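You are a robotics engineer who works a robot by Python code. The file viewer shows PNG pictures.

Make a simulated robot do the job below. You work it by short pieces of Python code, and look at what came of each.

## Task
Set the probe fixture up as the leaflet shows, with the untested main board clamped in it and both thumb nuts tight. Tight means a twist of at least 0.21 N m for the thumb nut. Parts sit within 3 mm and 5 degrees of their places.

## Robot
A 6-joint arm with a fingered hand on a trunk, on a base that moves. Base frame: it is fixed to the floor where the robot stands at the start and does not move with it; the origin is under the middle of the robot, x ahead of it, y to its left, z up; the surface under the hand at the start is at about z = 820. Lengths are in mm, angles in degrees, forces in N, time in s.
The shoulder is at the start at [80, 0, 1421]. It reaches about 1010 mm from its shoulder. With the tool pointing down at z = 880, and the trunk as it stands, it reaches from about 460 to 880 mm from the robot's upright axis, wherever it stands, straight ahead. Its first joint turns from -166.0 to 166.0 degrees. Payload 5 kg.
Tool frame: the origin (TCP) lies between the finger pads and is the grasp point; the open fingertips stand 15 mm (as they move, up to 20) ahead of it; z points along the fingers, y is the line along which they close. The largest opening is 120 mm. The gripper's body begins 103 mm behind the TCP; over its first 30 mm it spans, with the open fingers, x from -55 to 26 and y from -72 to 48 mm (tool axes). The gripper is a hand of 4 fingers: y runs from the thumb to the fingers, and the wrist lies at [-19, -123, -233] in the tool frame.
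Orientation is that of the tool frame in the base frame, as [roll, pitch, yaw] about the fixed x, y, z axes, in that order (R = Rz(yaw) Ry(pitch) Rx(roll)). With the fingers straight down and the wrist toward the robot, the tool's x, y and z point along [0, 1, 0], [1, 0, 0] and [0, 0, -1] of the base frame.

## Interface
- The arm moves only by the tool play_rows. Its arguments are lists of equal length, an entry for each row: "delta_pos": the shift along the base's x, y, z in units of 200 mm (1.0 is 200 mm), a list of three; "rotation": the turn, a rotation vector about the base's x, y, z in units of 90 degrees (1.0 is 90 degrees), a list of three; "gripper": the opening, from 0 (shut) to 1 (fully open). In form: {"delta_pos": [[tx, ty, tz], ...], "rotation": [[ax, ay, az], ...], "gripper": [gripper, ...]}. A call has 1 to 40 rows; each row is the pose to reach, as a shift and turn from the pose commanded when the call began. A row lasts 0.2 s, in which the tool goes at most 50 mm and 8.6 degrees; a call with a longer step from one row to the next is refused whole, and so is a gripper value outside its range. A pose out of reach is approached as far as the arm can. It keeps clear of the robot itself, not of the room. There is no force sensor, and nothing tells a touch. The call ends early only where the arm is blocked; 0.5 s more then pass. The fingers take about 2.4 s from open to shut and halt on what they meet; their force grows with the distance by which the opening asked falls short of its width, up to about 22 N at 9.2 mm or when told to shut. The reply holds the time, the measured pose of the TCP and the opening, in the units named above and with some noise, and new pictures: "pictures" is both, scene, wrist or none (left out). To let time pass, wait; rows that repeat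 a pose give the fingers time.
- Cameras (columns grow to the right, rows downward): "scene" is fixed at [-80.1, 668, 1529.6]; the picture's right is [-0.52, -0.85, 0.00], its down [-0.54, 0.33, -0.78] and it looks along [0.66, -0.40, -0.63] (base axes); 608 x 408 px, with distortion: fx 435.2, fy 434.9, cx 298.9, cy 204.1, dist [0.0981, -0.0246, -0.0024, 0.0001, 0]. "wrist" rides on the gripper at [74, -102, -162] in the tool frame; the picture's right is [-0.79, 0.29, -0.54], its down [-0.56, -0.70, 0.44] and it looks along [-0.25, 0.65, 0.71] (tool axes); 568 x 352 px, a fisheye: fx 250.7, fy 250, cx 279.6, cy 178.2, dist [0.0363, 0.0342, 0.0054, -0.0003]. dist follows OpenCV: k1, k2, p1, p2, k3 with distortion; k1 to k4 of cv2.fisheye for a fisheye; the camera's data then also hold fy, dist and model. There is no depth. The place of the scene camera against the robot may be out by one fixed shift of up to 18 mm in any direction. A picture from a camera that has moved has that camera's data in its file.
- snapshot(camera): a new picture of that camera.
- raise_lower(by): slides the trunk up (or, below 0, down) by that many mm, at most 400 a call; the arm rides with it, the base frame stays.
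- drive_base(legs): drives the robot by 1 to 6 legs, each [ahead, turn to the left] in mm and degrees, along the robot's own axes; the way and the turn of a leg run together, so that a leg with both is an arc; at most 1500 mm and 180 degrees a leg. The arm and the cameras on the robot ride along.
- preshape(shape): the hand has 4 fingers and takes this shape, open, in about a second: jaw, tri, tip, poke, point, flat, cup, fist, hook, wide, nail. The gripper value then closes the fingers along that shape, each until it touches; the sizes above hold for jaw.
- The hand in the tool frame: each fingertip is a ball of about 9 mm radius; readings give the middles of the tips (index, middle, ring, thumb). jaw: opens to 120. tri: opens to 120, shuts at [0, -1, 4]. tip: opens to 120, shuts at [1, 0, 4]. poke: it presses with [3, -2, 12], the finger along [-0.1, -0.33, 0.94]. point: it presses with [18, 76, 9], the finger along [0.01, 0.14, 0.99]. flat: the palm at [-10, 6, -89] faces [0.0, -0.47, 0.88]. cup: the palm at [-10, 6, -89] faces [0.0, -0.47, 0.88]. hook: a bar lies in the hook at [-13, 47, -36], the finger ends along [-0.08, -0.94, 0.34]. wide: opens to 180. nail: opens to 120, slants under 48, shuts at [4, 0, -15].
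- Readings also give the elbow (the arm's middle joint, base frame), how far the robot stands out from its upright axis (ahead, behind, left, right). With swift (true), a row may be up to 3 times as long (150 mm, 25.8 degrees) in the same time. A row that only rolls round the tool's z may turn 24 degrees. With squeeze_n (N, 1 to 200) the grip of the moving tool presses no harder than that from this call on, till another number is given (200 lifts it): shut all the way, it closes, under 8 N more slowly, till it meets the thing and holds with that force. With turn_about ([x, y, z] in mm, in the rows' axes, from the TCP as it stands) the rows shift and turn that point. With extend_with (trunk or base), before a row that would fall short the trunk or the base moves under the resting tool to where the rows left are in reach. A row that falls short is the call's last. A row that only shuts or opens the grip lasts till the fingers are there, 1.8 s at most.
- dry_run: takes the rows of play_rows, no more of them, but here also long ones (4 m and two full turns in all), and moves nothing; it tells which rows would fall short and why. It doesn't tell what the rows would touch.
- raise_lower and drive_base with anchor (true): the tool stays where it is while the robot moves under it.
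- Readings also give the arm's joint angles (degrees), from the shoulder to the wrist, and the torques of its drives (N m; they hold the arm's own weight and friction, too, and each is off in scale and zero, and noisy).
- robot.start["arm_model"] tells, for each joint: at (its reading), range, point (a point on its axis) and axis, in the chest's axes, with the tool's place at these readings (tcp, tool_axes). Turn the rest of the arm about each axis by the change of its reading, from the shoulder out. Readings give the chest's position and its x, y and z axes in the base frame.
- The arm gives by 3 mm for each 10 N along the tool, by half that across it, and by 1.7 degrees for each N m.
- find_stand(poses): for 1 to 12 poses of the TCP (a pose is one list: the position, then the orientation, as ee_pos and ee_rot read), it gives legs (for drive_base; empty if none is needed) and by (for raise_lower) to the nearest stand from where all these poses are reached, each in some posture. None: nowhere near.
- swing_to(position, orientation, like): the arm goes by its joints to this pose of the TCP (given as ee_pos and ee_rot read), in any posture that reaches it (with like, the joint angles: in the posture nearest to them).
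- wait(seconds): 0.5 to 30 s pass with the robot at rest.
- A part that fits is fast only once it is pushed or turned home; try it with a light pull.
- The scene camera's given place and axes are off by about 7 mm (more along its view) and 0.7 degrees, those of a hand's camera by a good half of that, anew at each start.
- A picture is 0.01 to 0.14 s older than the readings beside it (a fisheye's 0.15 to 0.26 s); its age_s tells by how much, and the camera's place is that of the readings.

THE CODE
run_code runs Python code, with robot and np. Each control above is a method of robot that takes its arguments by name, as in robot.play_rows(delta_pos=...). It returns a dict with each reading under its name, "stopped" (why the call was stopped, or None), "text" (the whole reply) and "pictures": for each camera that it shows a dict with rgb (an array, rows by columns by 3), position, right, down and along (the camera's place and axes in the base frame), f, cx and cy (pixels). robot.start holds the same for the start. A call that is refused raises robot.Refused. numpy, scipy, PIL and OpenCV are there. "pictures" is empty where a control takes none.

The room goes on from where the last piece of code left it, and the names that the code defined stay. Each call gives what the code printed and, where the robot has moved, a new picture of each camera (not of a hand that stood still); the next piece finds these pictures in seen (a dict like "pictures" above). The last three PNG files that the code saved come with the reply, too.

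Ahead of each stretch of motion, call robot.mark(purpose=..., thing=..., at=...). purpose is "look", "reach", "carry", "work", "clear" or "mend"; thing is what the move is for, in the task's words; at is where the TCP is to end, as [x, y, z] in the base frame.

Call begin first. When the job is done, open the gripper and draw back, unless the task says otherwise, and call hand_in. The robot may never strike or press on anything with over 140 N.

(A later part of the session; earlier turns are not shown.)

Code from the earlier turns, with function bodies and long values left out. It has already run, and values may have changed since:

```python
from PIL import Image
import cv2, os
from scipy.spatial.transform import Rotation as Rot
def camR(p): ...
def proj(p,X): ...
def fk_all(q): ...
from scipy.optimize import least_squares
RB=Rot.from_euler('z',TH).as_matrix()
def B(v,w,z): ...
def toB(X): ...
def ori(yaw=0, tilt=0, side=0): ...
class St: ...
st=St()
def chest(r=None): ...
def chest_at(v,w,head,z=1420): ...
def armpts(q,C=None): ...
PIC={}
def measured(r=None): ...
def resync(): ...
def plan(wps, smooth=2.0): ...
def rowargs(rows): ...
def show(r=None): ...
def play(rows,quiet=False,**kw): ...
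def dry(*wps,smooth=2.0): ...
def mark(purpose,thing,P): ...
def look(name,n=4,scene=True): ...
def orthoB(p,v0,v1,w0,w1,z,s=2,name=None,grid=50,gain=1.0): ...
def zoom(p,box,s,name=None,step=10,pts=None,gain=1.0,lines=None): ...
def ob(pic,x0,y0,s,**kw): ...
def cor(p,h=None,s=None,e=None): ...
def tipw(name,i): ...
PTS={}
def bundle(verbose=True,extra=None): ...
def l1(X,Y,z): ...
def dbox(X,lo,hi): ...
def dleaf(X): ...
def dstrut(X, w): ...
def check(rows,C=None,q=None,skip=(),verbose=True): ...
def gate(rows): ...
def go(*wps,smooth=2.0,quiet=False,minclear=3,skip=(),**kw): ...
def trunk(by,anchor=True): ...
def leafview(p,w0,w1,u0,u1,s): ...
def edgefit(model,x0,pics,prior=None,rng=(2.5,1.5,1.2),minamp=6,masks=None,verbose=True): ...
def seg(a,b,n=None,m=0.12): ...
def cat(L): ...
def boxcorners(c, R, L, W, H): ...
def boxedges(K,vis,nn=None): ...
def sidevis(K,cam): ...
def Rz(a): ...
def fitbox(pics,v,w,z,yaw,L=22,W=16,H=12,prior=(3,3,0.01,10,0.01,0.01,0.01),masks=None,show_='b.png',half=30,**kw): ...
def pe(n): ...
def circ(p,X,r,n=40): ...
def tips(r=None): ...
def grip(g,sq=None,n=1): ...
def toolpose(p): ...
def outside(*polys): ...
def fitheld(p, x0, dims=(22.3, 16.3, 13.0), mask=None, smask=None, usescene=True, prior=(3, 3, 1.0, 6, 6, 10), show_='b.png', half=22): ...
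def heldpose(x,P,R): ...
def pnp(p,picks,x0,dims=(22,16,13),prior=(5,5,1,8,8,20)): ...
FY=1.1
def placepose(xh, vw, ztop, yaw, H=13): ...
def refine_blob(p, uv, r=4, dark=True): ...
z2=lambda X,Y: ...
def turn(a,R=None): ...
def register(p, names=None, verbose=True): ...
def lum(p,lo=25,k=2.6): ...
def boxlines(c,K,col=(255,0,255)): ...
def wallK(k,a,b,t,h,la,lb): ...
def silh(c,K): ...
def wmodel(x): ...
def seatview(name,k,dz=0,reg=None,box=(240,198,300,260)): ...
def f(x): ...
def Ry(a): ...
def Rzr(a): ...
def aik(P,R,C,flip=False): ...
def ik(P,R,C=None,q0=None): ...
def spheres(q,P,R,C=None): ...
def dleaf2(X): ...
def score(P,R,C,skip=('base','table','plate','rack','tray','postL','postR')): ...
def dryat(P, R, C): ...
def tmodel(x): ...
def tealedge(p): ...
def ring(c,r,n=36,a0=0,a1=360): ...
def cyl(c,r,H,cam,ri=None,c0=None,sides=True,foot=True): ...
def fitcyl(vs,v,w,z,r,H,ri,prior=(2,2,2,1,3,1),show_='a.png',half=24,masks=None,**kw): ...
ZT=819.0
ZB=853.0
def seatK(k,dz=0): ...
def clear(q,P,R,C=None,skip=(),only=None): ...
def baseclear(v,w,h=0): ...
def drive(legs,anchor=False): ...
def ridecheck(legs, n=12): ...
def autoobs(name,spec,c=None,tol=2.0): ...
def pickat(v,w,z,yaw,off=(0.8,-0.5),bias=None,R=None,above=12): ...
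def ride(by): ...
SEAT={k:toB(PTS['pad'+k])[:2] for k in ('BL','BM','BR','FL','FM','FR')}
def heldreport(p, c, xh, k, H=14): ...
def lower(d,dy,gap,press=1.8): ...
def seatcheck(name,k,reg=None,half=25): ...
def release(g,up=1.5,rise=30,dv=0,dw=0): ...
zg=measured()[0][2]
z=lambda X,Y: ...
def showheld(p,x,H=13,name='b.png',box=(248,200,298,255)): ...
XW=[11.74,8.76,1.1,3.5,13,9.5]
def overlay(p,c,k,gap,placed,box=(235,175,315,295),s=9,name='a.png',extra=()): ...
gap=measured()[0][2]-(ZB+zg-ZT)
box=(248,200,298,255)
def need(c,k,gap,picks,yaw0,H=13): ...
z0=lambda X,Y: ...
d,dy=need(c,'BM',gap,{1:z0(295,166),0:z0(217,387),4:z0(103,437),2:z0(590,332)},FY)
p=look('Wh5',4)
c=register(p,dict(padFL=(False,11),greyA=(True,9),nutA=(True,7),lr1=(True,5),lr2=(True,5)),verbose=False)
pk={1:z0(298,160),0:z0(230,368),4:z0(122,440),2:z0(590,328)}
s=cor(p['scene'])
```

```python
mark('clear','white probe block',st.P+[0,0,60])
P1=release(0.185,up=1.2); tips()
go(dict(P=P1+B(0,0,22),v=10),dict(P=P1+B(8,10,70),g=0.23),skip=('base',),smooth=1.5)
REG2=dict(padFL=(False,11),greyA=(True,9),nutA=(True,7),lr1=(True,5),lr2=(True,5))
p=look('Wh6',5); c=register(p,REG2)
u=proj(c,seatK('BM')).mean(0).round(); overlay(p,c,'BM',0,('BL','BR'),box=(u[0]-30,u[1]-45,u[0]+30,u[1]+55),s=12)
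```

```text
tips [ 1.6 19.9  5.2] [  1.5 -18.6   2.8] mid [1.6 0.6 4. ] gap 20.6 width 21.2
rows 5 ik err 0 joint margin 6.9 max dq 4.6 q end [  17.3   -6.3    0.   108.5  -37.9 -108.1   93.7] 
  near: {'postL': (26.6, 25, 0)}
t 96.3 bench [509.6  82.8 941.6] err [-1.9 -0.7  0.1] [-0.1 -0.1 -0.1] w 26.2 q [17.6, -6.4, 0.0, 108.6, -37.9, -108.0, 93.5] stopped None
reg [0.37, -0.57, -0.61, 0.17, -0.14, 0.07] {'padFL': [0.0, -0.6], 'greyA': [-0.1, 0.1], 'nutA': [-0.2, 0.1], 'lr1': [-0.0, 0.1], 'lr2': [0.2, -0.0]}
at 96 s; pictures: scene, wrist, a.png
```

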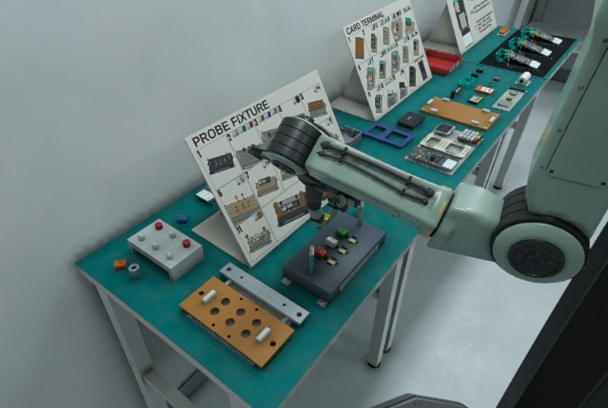

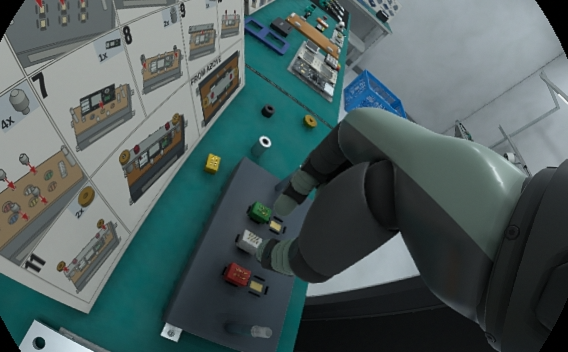

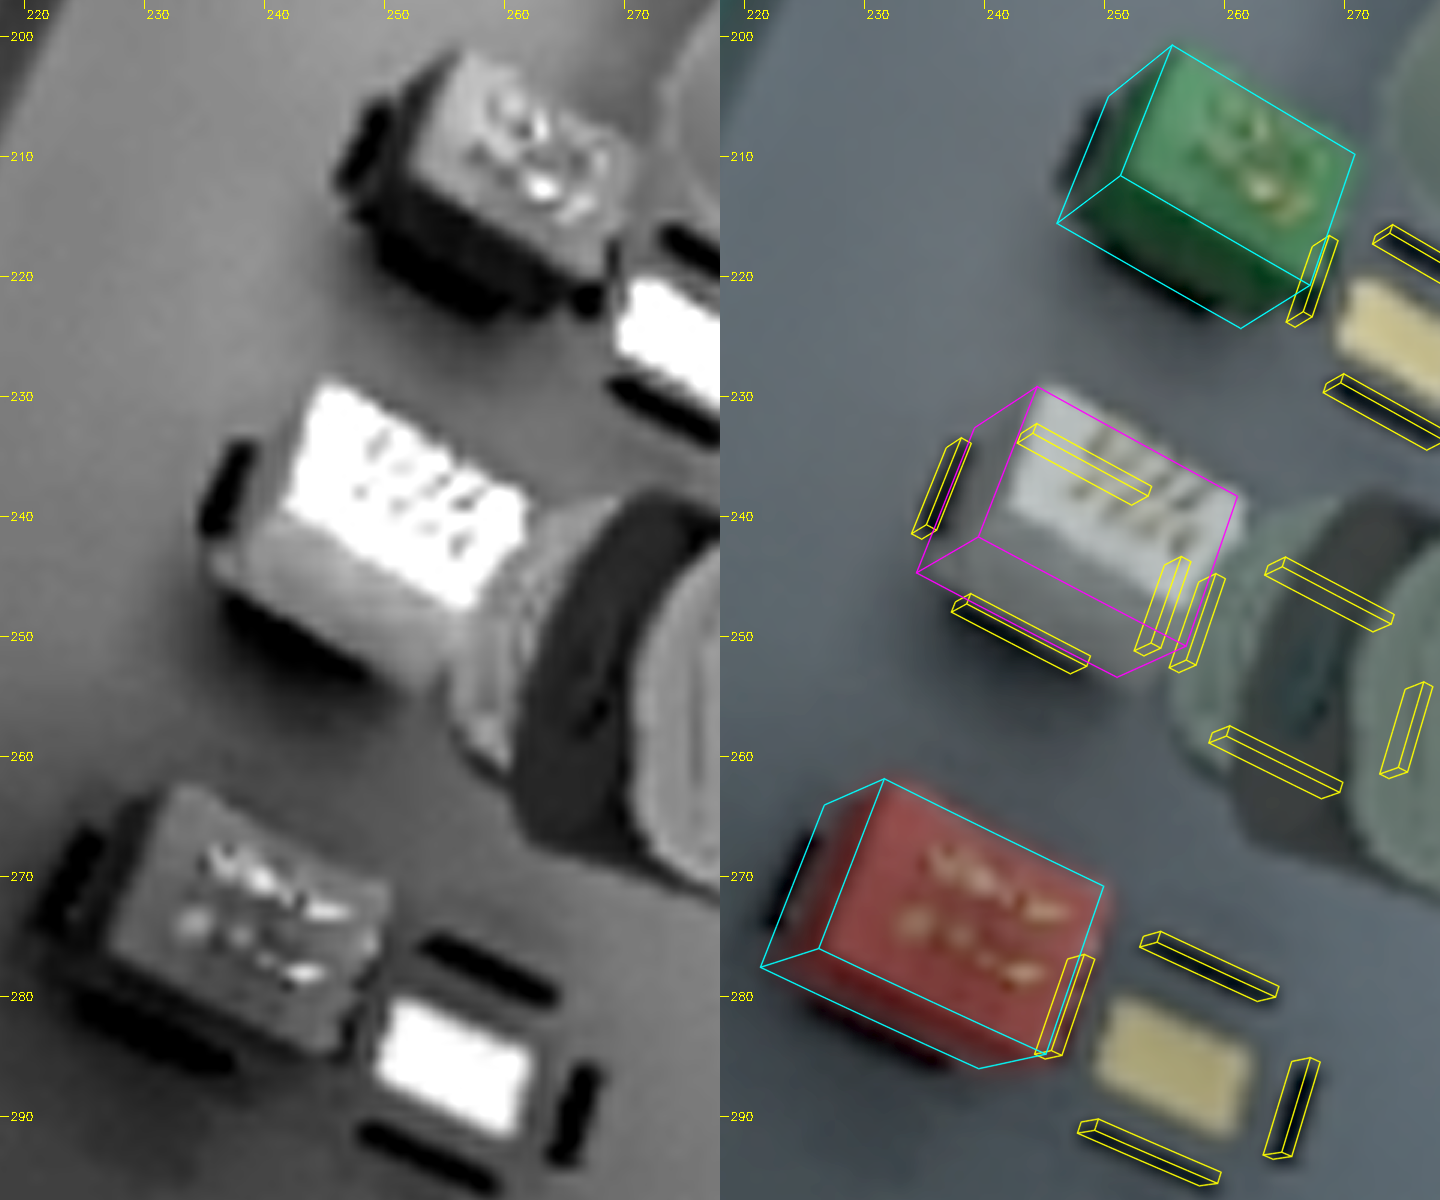

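```python
zz=lambda X,Y:(218+X/12,197+Y/12)
pk={1:zz(324,377),0:zz(283,508),3:zz(468,612),2:zz(531,494),4:zz(207,567)}
idx=list(pk); uv=np.array([pk[i] for i in idx])
def Kx(x,H=14): return boxcorners(B(*x[:3]),RB@Rz(x[3])@Rot.from_rotvec(np.radians([x[4],x[5],0])).as_matrix(),22,16,H)
r=least_squares(lambda x:np.r_[((proj(c,Kx(x,13)[idx])-uv)/0.35).ravel(),(Kx(x)[4:,2].min()-ZB)/0.3,x[5]/3],[*SEAT['BM'],868,FY,10,0]); print(r.x,np.round(r.fun[:-2]*.35,1))
print((toB(Kx(r.x))-[*SEAT['BM'],ZB]))
s=cor(p['scene']); Image.fromarray(np.hstack([zoom(s,(315,228,350,263),20,gain=1.6,lines=boxlines(s,Kx(r.x))),zoom(lum(s,20,1.6),(315,228,350,263),20)])).save('b.png')
```

```text
[505.1  68.9 868.6  -2.3  12.5   1.5] [ 0.1 -0.4 -0.7 -0.4  1.2  1.  -0.7 -0.2  0.1 -0.2]
[[ 11.5   6.   17.1]
 [ 10.8  -9.6  13.6]
 [-11.2  -8.8  14.2]
 [-10.5   6.8  17.6]
 [ 11.2   9.    3.4]
 [ 10.6  -6.6  -0.1]
 [-11.4  -5.8   0.5]
 [-10.8   9.8   4. ]]
at 96 s; pictures: b.png
```

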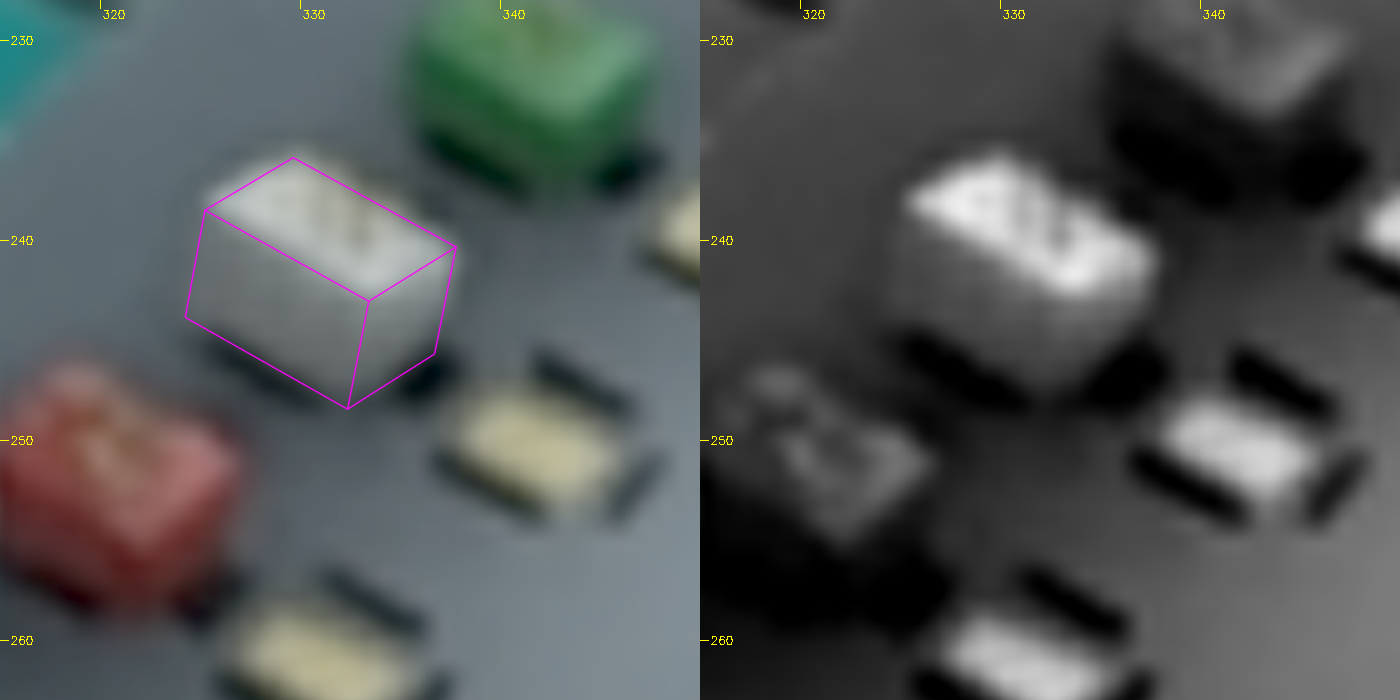

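```python
Rn=ori(FY-90); sv,sw=SEAT['BM']
mark('mend','white probe block',B(sv,sw-5,880))
go(dict(P=B(sv-1,sw+1,897),R=Rn,g=0.10,v=22),skip=('base',),smooth=1.5); tips()
th=np.array(st.r['fingertips'][3]); bias=toB(measured()[0]-st.P)*[1,1,0.5]
def T_(cw,cz): return B(sv,sw+cw,ZB+cz)-Rn@np.array([th[0],th[1]+0.5,6.3])-B(*bias)
go(dict(P=T_(15,24),v=6),dict(P=T_(10,23),v=2),dict(P=T_(10.3,20.3),v=1.5),skip=('base',),smooth=1.0); tips()
go(dict(P=T_(13,26),v=5),dict(P=T_(25,80),g=0.23,v=25),skip=('base',),smooth=1.2)
p=look('Wh7',5); c=register(p,REG2)
u=proj(c,seatK('BM')).mean(0).round(); overlay(p,c,'BM',0,('BL','BR'),box=(u[0]-30,u[1]-45,u[0]+30,u[1]+55),s=12)
s=cor(p['scene']); Image.fromarray(np.hstack([zoom(s,(310,225,352,263),17,gain=1.6,lines=[l for k in('BL','BM','BR') for l in boxlines(s,seatK(k))]),zoom(s,(310,225,352,263),17,gain=1.4)])).save('b.png')
```

```text
rows 4 ik err 0 joint margin 8.0 max dq 3.2 q end [ 19.1  -8.7   0.  103.4 -37.  -99.4  94.8] 
  near: {}
t 97.6 bench [503.9  71.7 896.9] err [-0.1  0.4 -0.1] [-0.2 -0.   0. ] w 14.2 q [19.3, -8.8, 0.0, 103.3, -37.2, -99.2, 94.7] stopped None
tips [ 2.  12.   4.9] [  0.9 -17.    2.6] mid [ 1.4 -2.5  3.8] gap 11.1 width 14.2
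rows 8 ik err 0 joint margin 16.0 max dq 1.0 q end [ 20.5  -8.7   0.  100.4 -36.8 -96.2  95.4] 
  near: {'postR': (25.6, 24, 5)}
t 99.6 bench [504.2  65.6 881.3] err [-0.4  2.   1.7] [-0.1 -0.1 -0. ] w 14.1 q [20.6, -8.7, 0.0, 100.7, -36.9, -96.3, 95.3] stopped None
tips [ 2.4 14.5  4.4] [ -0.4 -16.    3.5] mid [ 1.  -0.8  4. ] gap 12.6 width 14.1
rows 5 ik err 0 joint margin 9.2 max dq 3.5 q end [  18.    -8.2    0.   110.   -37.9 -105.8   91.2] 
  near: {'postR': (26.6, 24, 0)}
t 100.9 bench [502.9  77.1 940. ] err [-1.6 -1.2  0.6] [-0.3 -0.1 -0. ] w 28.3 q [18.0, -8.4, 0.0, 110.0, -38.2, -105.5, 91.3] stopped None
reg [0.13, 0.1, -0.21, 0.31, -0.03, 0.04] {'greyA': [-0.2, -0.2], 'nutA': [-0.0, 0.0], 'lr1': [-0.1, 0.3], 'lr2': [0.4, -0.1]}
at 101 s; pictures: scene, wrist, a.png, b.png
```

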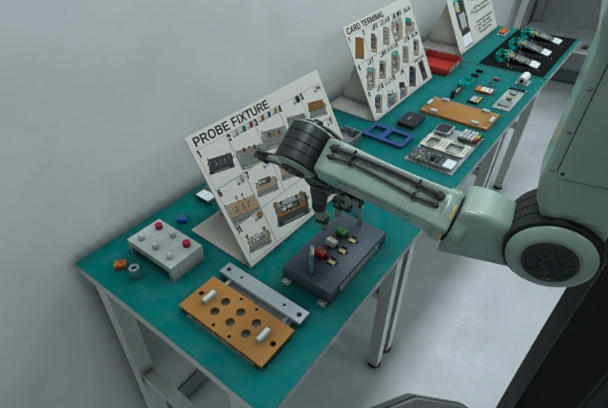

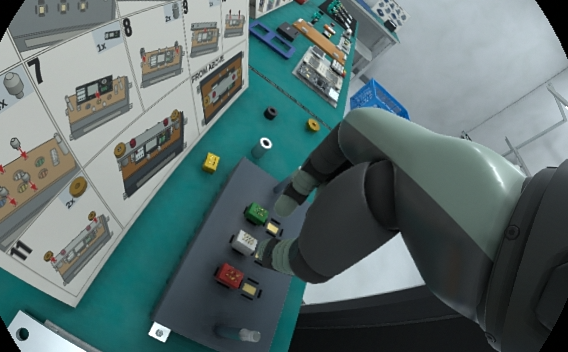

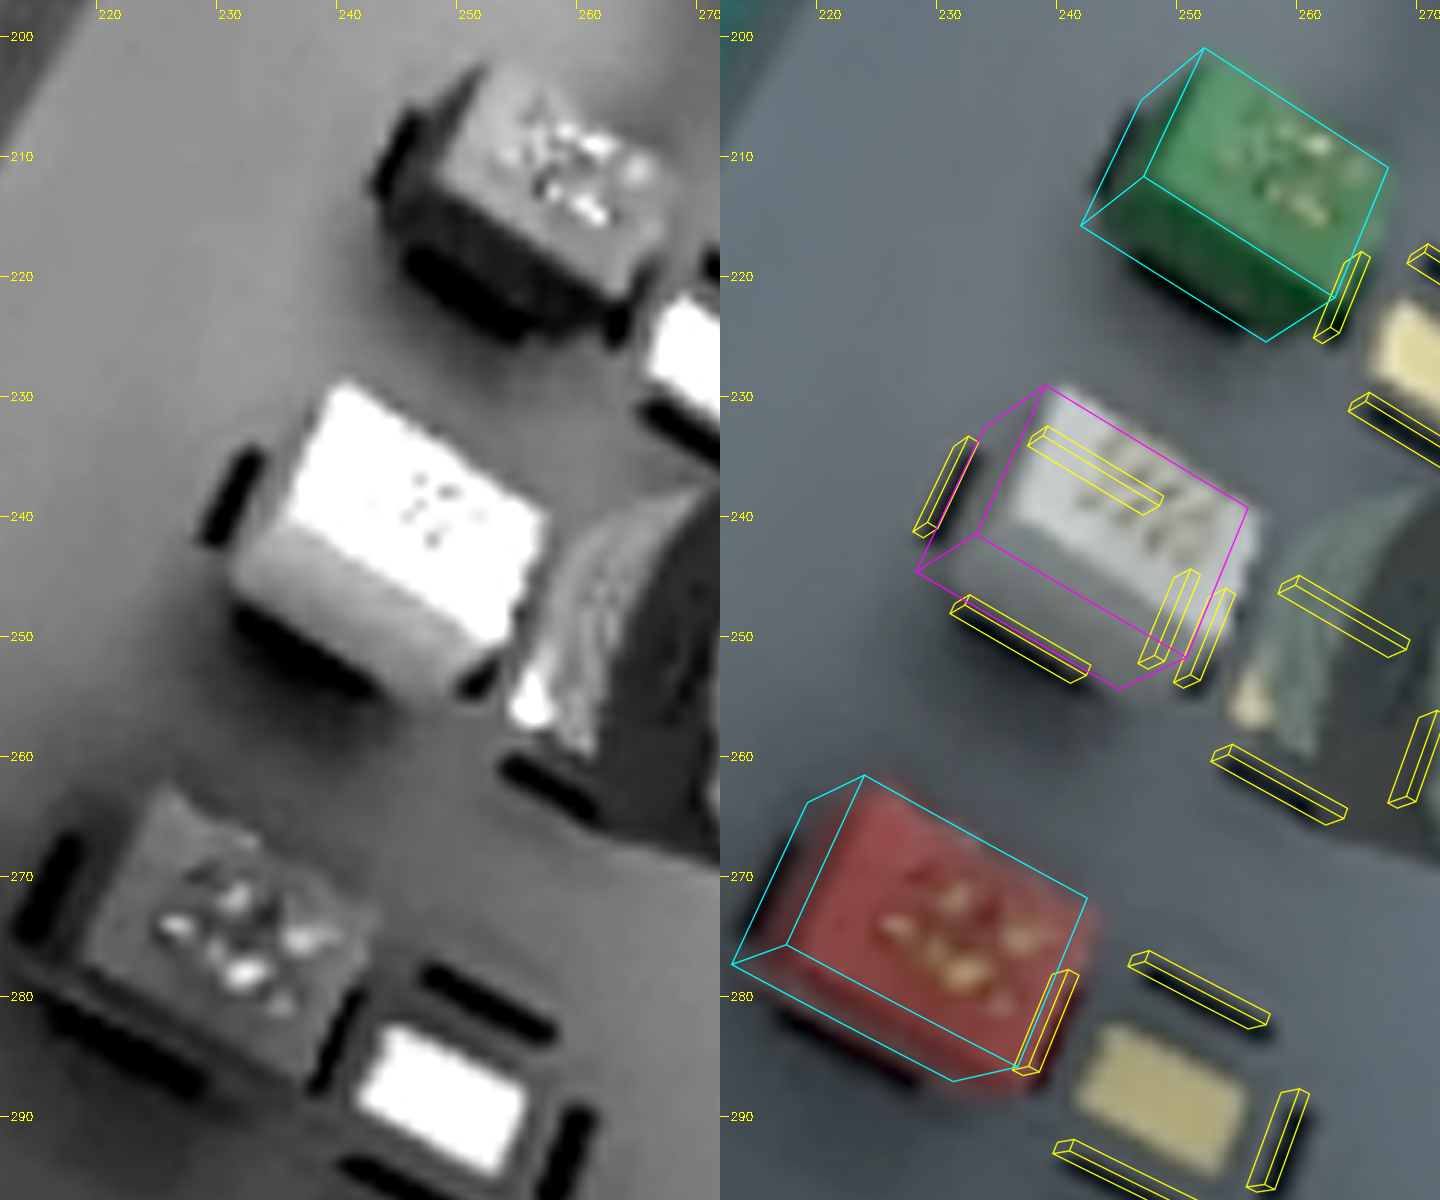

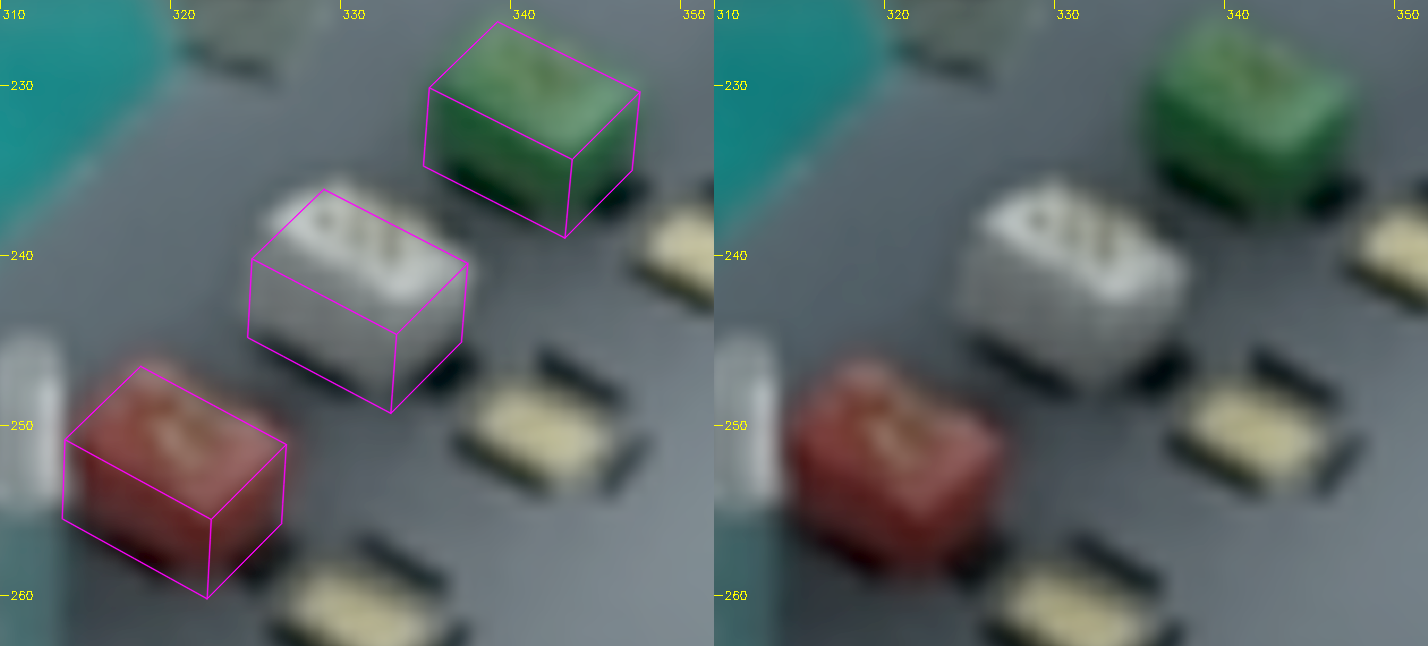

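```python
mark('mend','white probe block',B(sv,sw,871))
G=B(sv,sw-1.0,ZB+18.0)-Rn@np.array([0.8,-0.3,0])-B(-0.6,-0.2,-0.2)
go(dict(P=G+[0,0,28],R=Rn,g=0.195,v=25),dict(P=G,v=8),skip=('base',),smooth=1.5); tips()
grip(0.0,10); tips()
go(dict(P=st.P+[0,0,7],v=2.5),skip=('base',),smooth=1.0); tips()
p=look('Wh8',8); c=register(p,REG2)
box=(248,200,298,255); Image.fromarray(np.hstack([zoom(lum(p,30,2.6),box,14),zoom(p,box,14,gain=1.5,lines=boxlines(c,seatK('BM',7)))])).save('a.png')
s=cor(p['scene']); Image.fromarray(np.hstack([zoom(lum(s,30,2.4),(318,225,348,255),23),zoom(s,(318,225,348,255),23,gain=1.6,lines=boxlines(s,seatK('BM',7)))])).save('b.png')
```

```text
rows 7 ik err 0 joint margin 10.4 max dq 3.2 q end [ 19.5  -8.4   0.   98.8 -36.7 -95.7  97. ] 
  near: {'postR': (31.2, 24, 4), 'postL': (28.8, 25, 6)}
t 102.6 bench [503.8  69.1 871.8] err [-1.  -0.1  0.6] [-0.3 -0.  -0.1] w 22.8 q [19.5, -8.5, 0.0, 98.8, -37.0, -95.8, 97.2] stopped None
tips [ 1.  19.5  5.5] [  0.  -22.6   3.6] mid [ 0.5 -1.6  4.5] gap 24.2 width 22.8
t 103.9 bench [503.9  68.8 871.6] err [-0.9 -0.3  0.4] [-0.3 -0.  -0.1] w 6.7 q [19.5, -8.5, 0.0, 98.8, -36.9, -95.7, 97.1] stopped None
tips [ 3.  14.1  6. ] [ -1.5 -15.8   3.2] mid [ 0.8 -0.9  4.6] gap 12.4 width 6.7
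rows 4 ik err 0 joint margin 18.4 max dq 0.4 q end [ 19.5  -8.5   0.  100.  -36.8 -96.6  96.3] 
  near: {'postR': (31.2, 24, 0), 'postL': (29.3, 25, 0)}
t 105.0 bench [505.2  69.7 876.6] err [ 0.4  0.6 -1.6] [-0.2 -0.1 -0. ] w 7.0 q [19.7, -8.5, 0.0, 99.8, -37.0, -96.4, 96.4] stopped None
tips [ 3.  14.1  6. ] [ -1.5 -15.8   3.2] mid [ 0.8 -0.9  4.6] gap 12.4 width 7.0
reg [0.1, -0.01, -0.15, 0.35, -0.05, 0.08] {'nutA': [-0.3, -0.0], 'lr2': [0.1, 0.0]}
at 105 s; pictures: scene, wrist, a.png, b.png
```

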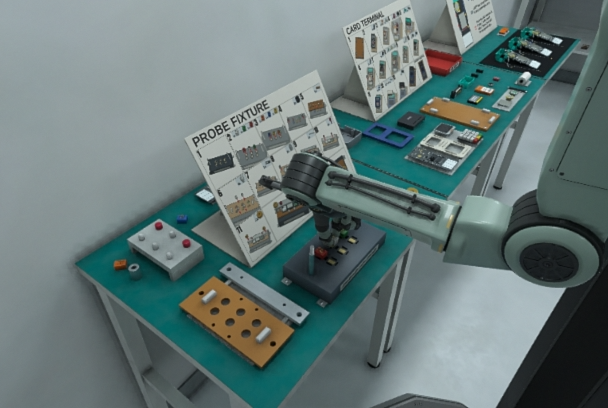

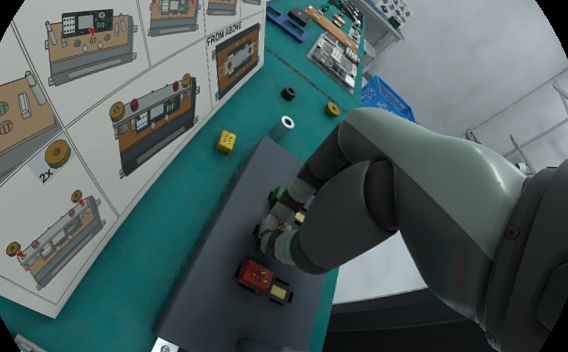

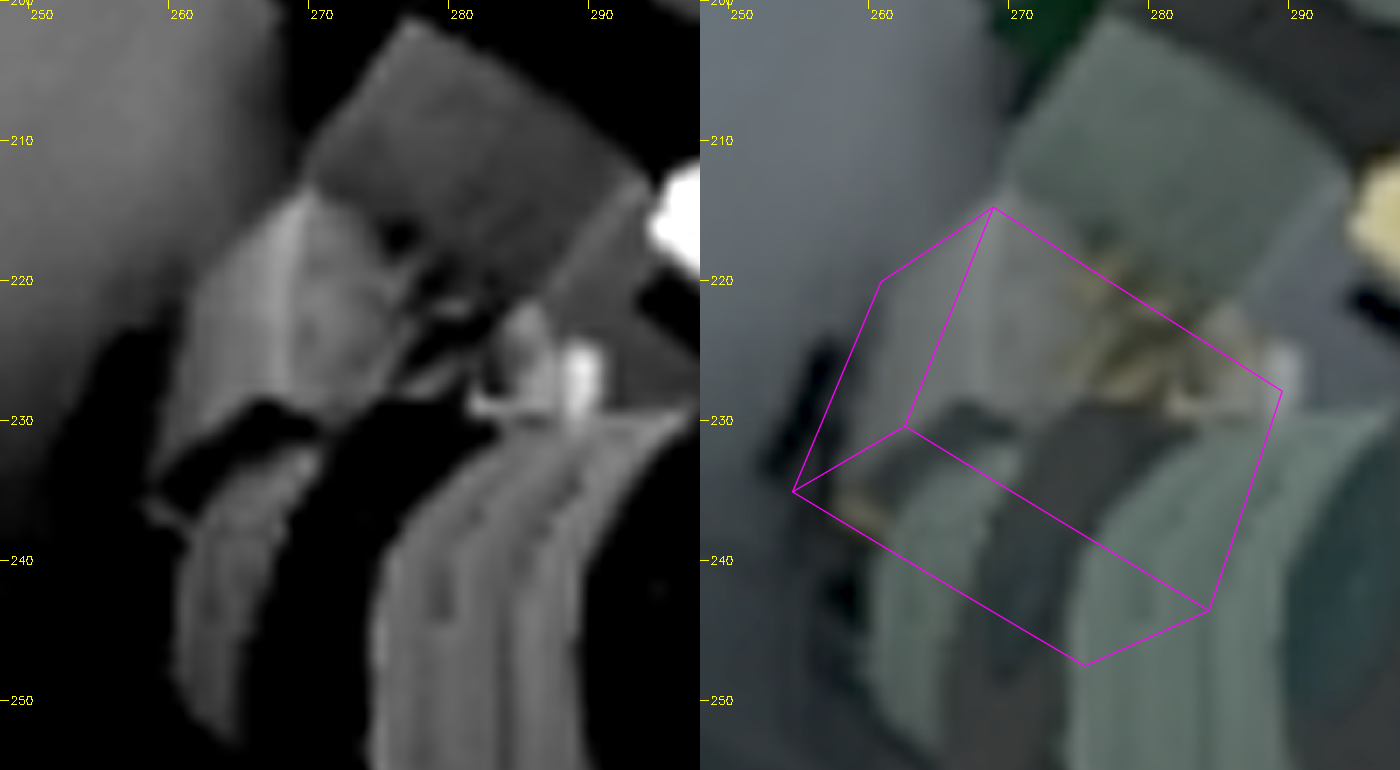

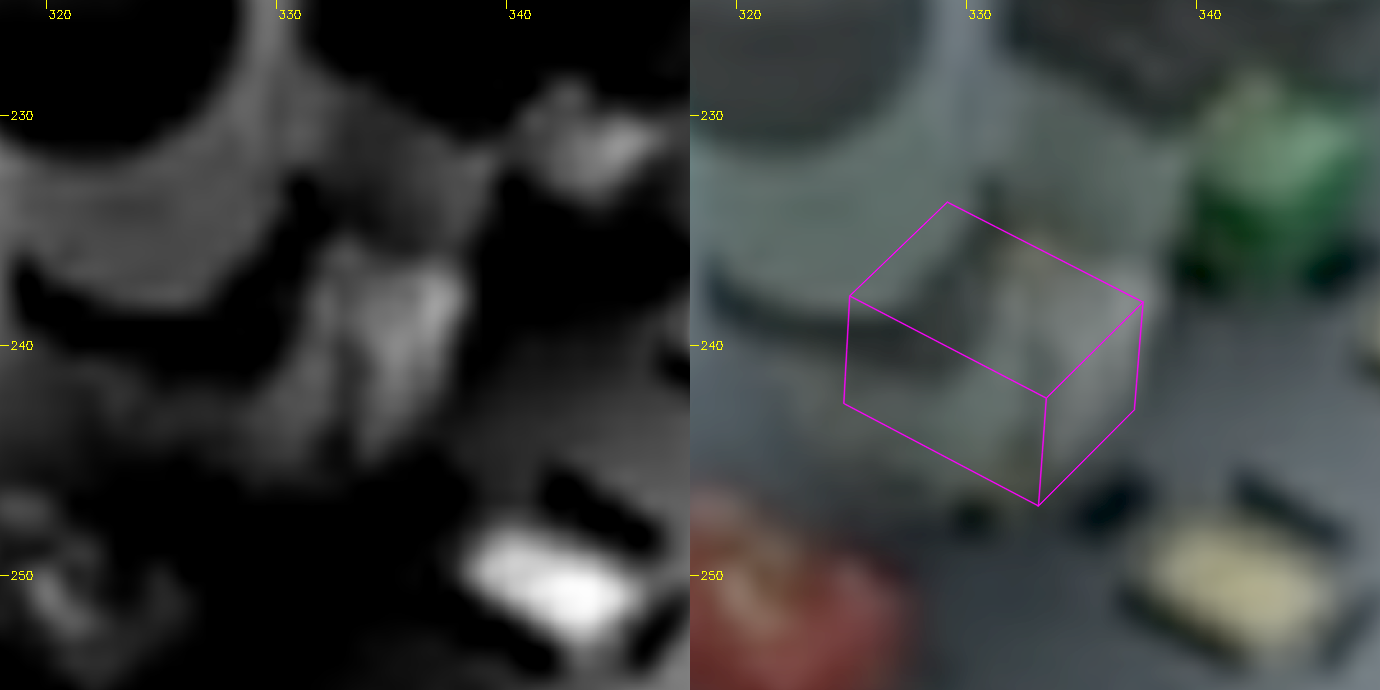

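```python
HAND=outside([(254,250),(256,236),(256,215),(268,200),(280,183),(300,160),(340,112),(360,104),(568,150),(568,352),(480,352),(440,310),(398,238),(330,282),(300,282),(262,268)])
def padedges(k):
    K=boxcorners(B(*SEAT[k],ZB+0.2),RB@Rz(FY),14.6,8.8,0); return [seg(K[i],K[(i+1)%4],7) for i in range(4)]
def register2(p,free,placed=(),blobs=None,mask=HAND,verbose=True):
    c0=register(p,blobs,verbose=False) if blobs else cor(p); base=dict(c0); base['cor']=False; zero=np.zeros(6)
    cam=lambda e:cor(base,h=zero,s=zero,e=e); L=[]
    for k in SEAT:
        if k in free:
            L+=padedges(k)
            for K in wallK(k,*XW): L+=[seg(K[a],K[b],6) for a,b in silh(c0,K) if np.linalg.norm(K[a]-K[b])>5]
    X,T=cat(L); occ=[proj(c0,seatK(k)) for k in placed]; occ=[cv2.convexHull(o.astype(np.float32))[:,0] for o in occ]; occ=[o.mean(0)+(o-o.mean(0))*1.15 for o in occ]
    m2=outside(*occ) if occ else (lambda u:np.ones(len(u),bool))
    def model(e):   # move the scene instead of the camera
        Rm=Rot.from_rotvec(np.radians(e[3:])).as_matrix(); return [((X-c0['position']-e[:3])@Rm+c0['position'],T@Rm)]
    e=edgefit(model,zero,[c0],[.5,.5,.5,.12,.12,.12],rng=(1.5,1.0),masks=[lambda u:mask(u)&m2(u)],verbose=verbose)
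    return cam(e)
c=register2(p,('FL','FR'),('BL','BR'),dict(greyA=(True,9),nutA=(True,7),lr1=(True,5),lr2=(True,5)))
def fit2(c,s,pw,ps,x0,prior=(9,9,9,20,10,10),H=13):
    def K(x,H=H): return boxcorners(B(*x[:3]),RB@Rz(x[3])@Rot.from_rotvec(np.radians([x[4],x[5],0])).as_matrix(),22,16,H)
    def f(x): return np.r_[((proj(c,K(x)[list(pw)])-np.array(list(pw.values())))/0.4).ravel(),((proj(s,K(x)[list(ps)])-np.array(list(ps.values())))/0.4).ravel() if ps else [],(x-x0)/prior]
    r=least_squares(f,np.array(x0,float)); print('pose',r.x,'res',np.round(r.fun[:-6]*.4,1)); return r.x,K(r.x),K(r.x,14)
zs=lambda X,Y:(318+X/23,225+Y/23)
x,K13,K14=fit2(c,s,{1:z0(307,187),0:z0(272,400),4:z0(150,488),5:z0(195,285),2:z0(600,343)},{2:zs(467,275),3:zs(365,352),7:zs(365,465)},np.array([*SEAT['BM'],875,FY,0,0]))
print(toB(K14)-[*SEAT['BM'],ZB])
overlay(p,c,'BM',7,('BL','BR'),box=(245,195,305,300),s=11,extra=boxlines(c,K13,(255,128,0)))
zoom(s,(318,225,348,255),23,'b.png',gain=1.6,lines=boxlines(s,K13))
```

```text
fit [-0.21, -0.26, 0.38, -0.09, 0.08, 0.01] n [45] mad px 0.17
pose [504.2  68.6 878.4   6.2   9.9  -1.6] res [ 0.3 -0.2 -0.2 -0.1 -0.4  0.3 -0.3 -0.2  0.2  0.4  0.1 -0.4  1.  -0.3  0.1 -0.3]
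[[  9.3   7.4  27.1]
 [ 11.   -8.3  24.3]
 [-10.8 -10.6  23.7]
 [-12.6   5.   26.5]
 [  9.4   9.8  13.3]
 [ 11.2  -5.9  10.5]
 [-10.7  -8.2   9.9]
 [-12.4   7.5  12.7]]
at 105 s; pictures: a.png, b.png
```

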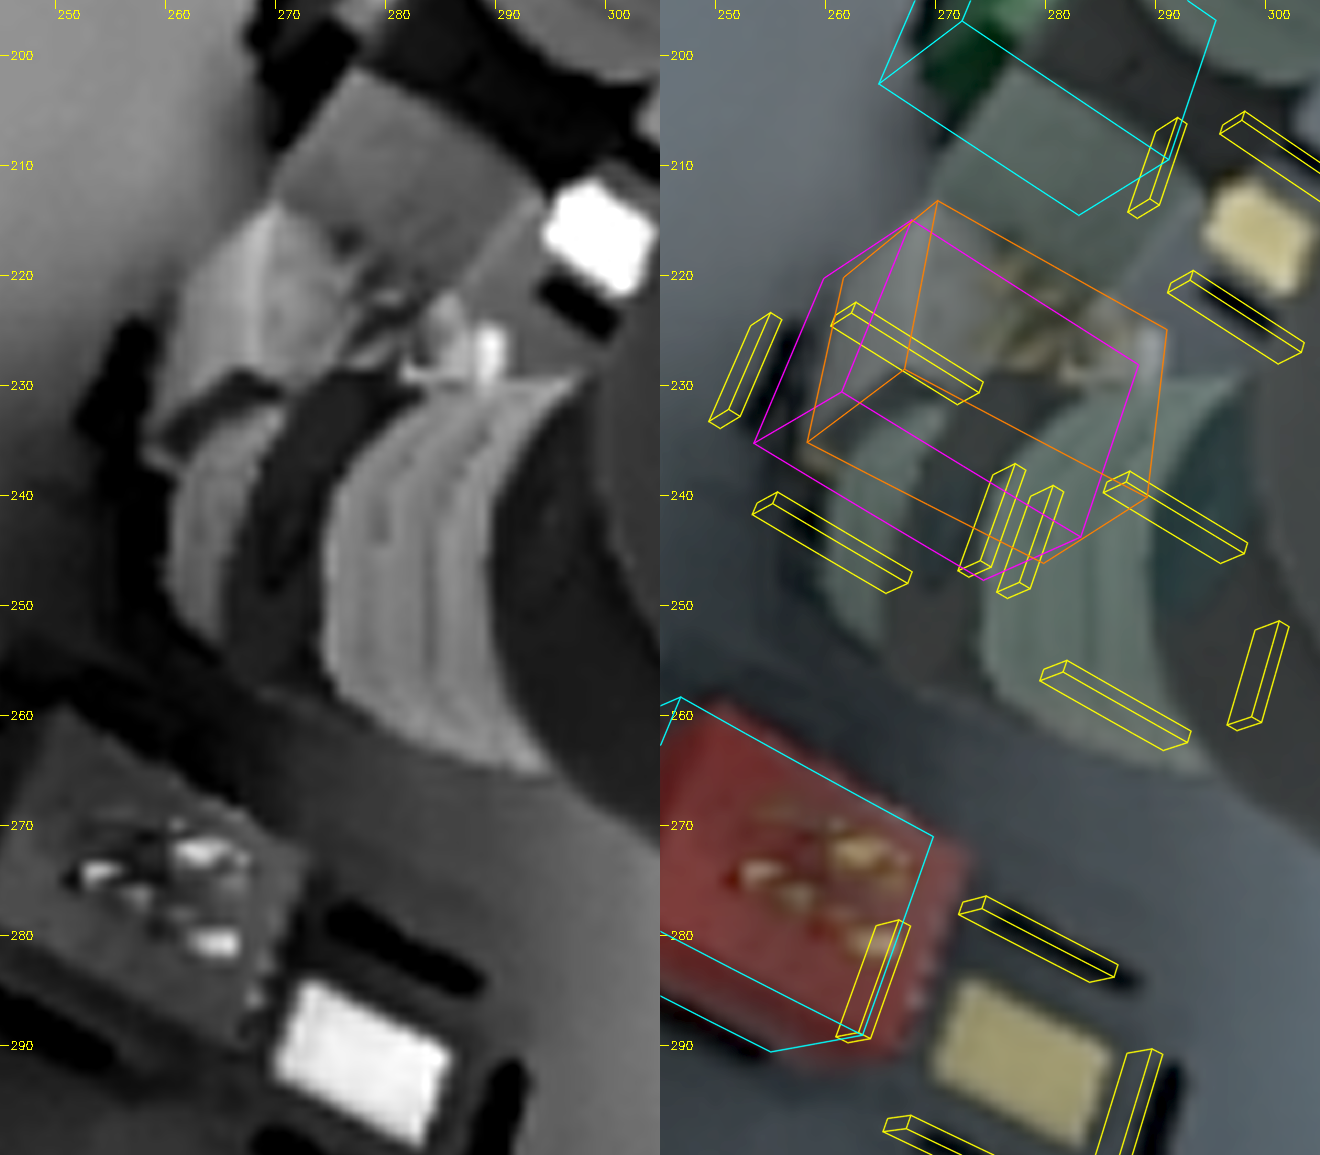

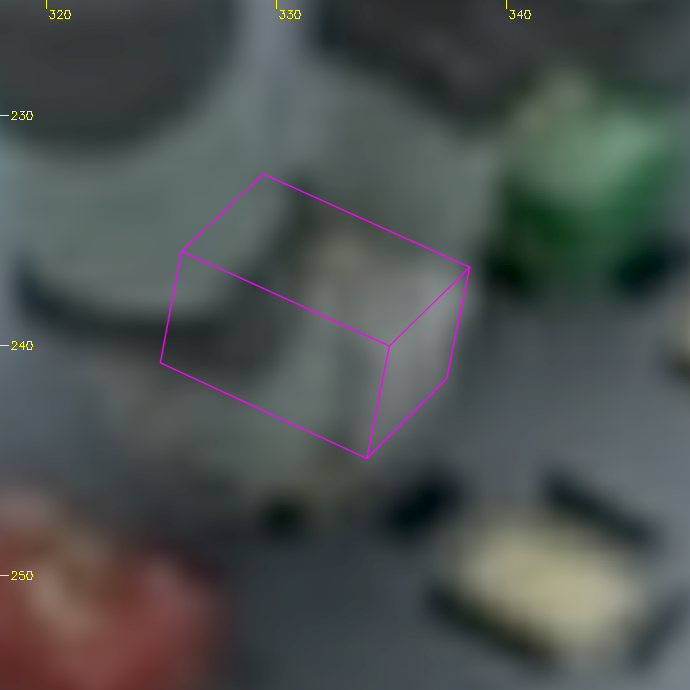

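```python
def register(p,names=None,verbose=True,tol=4.0):
    c=cor(p); 
    for it,(tl,pr) in enumerate([(tol,(1.0,0.3)),(1.2,(0.8,0.25))]):
        obs=[]
        for k,(dark,r_mm) in (names or {}).items():
            u=proj(c,PTS[k])[0]; rp=r_mm*250/np.linalg.norm(PTS[k]-c['position'])
            if not(rp<u[0]<568-rp and rp<u[1]<352-rp) or not HAND(u[None])[0]: continue
            v=refine_blob(p,u,rp,dark)
            if np.linalg.norm(v-u)<tl: obs.append((k,v))
        X=np.array([PTS[k] for k,v in obs]); U=np.array([v for k,v in obs])
        s=least_squares(lambda e:np.r_[((proj(cor(p,e=e),X)-U)/0.2).ravel(),e[:3]/pr[0],e[3:]/pr[1]],np.zeros(6),loss='soft_l1'); c=cor(p,e=s.x)
    if verbose: print('reg',np.round(s.x,2).tolist(),{k:np.round(s.fun[2*i:2*i+2]*0.2,1).tolist() for i,(k,v) in enumerate(obs)})
    return c
print(p['r']['ee_pos'],p['r']['ee_rot'],p['position'],toolpose(p)[0]+toolpose(p)[1]@[74,-102,-162])
for n in ('Wh4','Wh5','Wh6','Wh7','Wh8'):
    q=PIC[n]; print(n,np.round(camR(q)@toolpose(q)[1],3)[2].tolist(),toolpose(q)[1].T@(q['position']-toolpose(q)[0]),end=' '); register(q,REG2)
c=register2(p,('FL','FR'),('BL','BR'),REG2)
x,K13,K14=fit2(c,s,{1:z0(307,187),0:z0(272,400),4:z0(150,488),5:z0(195,285),2:z0(600,343)},{2:zs(467,275),3:zs(365,352),7:zs(365,465)},np.array([*SEAT['BM'],875,FY,0,0]))
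print(toB(K14)-[*SEAT['BM'],ZB])
overlay(p,c,'BM',7,('BL','BR'),box=(245,195,305,300),s=11,extra=boxlines(c,K13,(255,128,0)))
zoom(s,(318,225,348,255),23,'b.png',gain=1.6,lines=boxlines(s,K13))
```

```text
[450.9, 238.3, 876.6] [179.8, -0.1, 21.1] [ 482.6  357.8 1039.4] [ 482.8  360.5 1038.4]
Wh4 [-0.25, 0.653, 0.715] [  74.5 -101.  -161.6] reg [0.47, -0.8, -0.67, 0.15, -0.05, -0.04] {'padFL': [0.0, -0.1], 'greyA': [-0.1, 0.0], 'nutA': [0.1, 0.1], 'lr1': [-0.2, 0.1], 'lr2': [0.4, -0.1]}
Wh5 [-0.253, 0.651, 0.716] [  74.6 -101.4 -162.2] reg [0.62, -1.23, -0.29, 0.1, -0.06, 0.01] {'padFL': [0.1, -0.1], 'greyA': [-0.2, 0.0], 'nutA': [0.1, 0.2], 'lr1': [-0.2, 0.0], 'lr2': [0.2, -0.1]}
Wh6 [-0.255, 0.65, 0.715] [  75.5 -100.5 -162. ] reg [0.45, -1.29, -1.03, 0.2, -0.16, 0.07] {'padFL': [0.0, -0.2], 'greyA': [-0.0, 0.1], 'nutA': [-0.0, 0.0], 'lr1': [-0.1, 0.0], 'lr2': [0.2, -0.1]}
Wh7 [-0.252, 0.653, 0.714] [  74.5 -100.6 -160.5] reg [0.79, -0.62, -2.23, 0.17, -0.11, -0.03] {'padFL': [0.0, -0.2], 'greyA': [-0.0, 0.0], 'nutA': [0.0, 0.1], 'lr1': [-0.3, 0.2], 'lr2': [0.3, -0.1]}
Wh8 [-0.252, 0.654, 0.713] [  72.9  -99.5 -163. ] reg [1.49, -0.45, -1.76, 0.24, -0.04, -0.0] {'padFL': [0.0, -0.1], 'greyA': [-0.3, -0.1], 'nutA': [0.1, 0.1], 'lr1': [-0.2, 0.2], 'lr2': [0.4, -0.1]}
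fit [0.35, 0.26, 0.27, -0.01, -0.0, 0.02] n [64] mad px 0.14
pose [505.7  67.2 875.6   6.4   9.8  -1.1] res [ 0.2 -0.1 -0.2 -0.1 -0.2  0.3 -0.2 -0.1  0.2  0.2 -0.2 -0.2  0.8 -0.1 -0.1 -0.1]
[[ 10.8   6.   24.2]
 [ 12.6  -9.7  21.5]
 [ -9.3 -12.1  21. ]
 [-11.1   3.6  23.8]
 [ 10.8   8.4  10.4]
 [ 12.6  -7.3   7.7]
 [ -9.3  -9.7   7.2]
 [-11.1   6.   10. ]]
at 105 s; pictures: a.png, b.png
```

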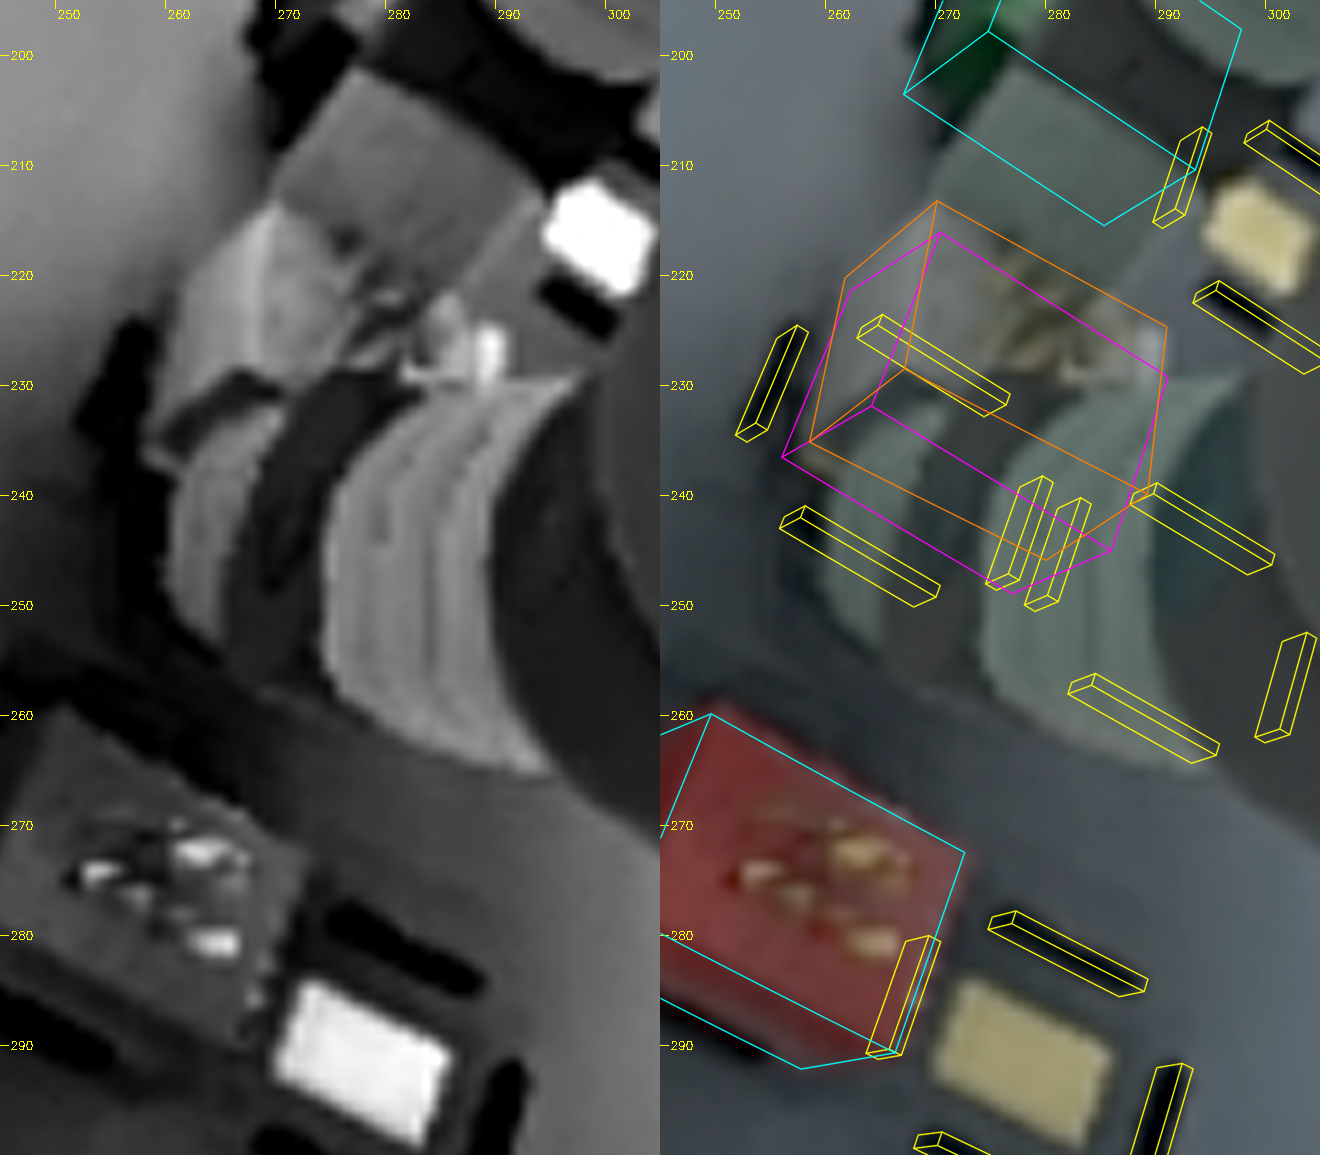

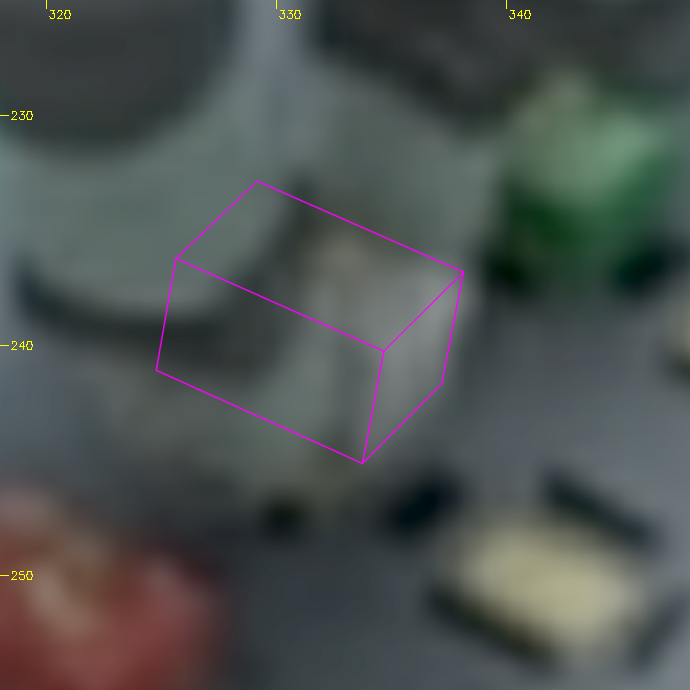

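```python
def about(Pv,Rm,shift):
    # rigid move of the commanded pose: turn Rm about the point Pv, then shift
    return dict(P=Pv+Rm@(st.P-Pv)+shift,R=Rm@st.R)
bot=K14[4:].mean(0); Rm=Rot.from_rotvec(np.radians(-5.5)*B(1,0,0)).as_matrix()@Rz(-5.3)
go(dict(about(bot,Rm,B(*SEAT['BM'],ZB+5.3)-bot),n=3),skip=('base',),smooth=1.0); tips()
p=look('Wh9',8); c=register2(p,('FL','FR'),('BL','BR'),REG2); s=cor(p['scene'])
box=(248,200,298,255); Image.fromarray(np.hstack([zoom(lum(p,30,2.6),box,14),zoom(p,box,14,gain=1.5,lines=boxlines(c,seatK('BM',5.3)))])).save('a.png')
Image.fromarray(np.hstack([zoom(lum(s,30,2.4),(318,225,348,255),23),zoom(s,(318,225,348,255),23,gain=1.6,lines=boxlines(s,seatK('BM',5.3)))])).save('b.png')
x,K13,K14=fit2(c,s,{1:z0(307,187),0:z0(272,400),4:z0(150,488),5:z0(195,285),2:z0(600,343)},{},np.array([*SEAT['BM'],ZB+19.3,FY,4,0]),prior=(9,9,.3,20,10,10))
print(toB(K14)-[*SEAT['BM'],ZB])
```

```text
rows 4 ik err 0 joint margin 13.9 max dq 2.8 q end [  15.6   -6.1    0.    94.9  -40.9 -101.1  104.7] 
  near: {'postR': (32.2, 24, 0), 'postL': (20.6, 25, 3)}
t 106.1 bench [504.2  71.5 875.1] err [0.1 0.  0.5] [-0.1  0.   0.1] w 7.0 q [15.7, -6.1, 0.0, 94.9, -41.1, -101.0, 104.6] stopped None
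tips [ 3.  14.1  6. ] [ -0.3 -17.    4. ] mid [ 1.4 -1.5  5. ] gap 13.3 width 7.0
fit [0.05, 0.04, -0.09, 0.01, -0.03, -0.01] n [53] mad px 0.12
pose [504.3  68.7 872.3   1.5   4.8  -1.2] res [ 0.2 -0.1 -0.1 -0.1 -0.   0.3 -0.1 -0.1  0.1  0. ]
[[ 10.1   6.7  20.2]
 [ 10.5  -9.2  18.8]
 [-11.5  -9.8  18.4]
 [-11.9   6.2  19.7]
 [ 10.3   7.9   6.2]
 [ 10.8  -8.    4.9]
 [-11.2  -8.6   4.4]
 [-11.7   7.3   5.8]]
at 106 s; pictures: scene, wrist, a.png, b.png
```

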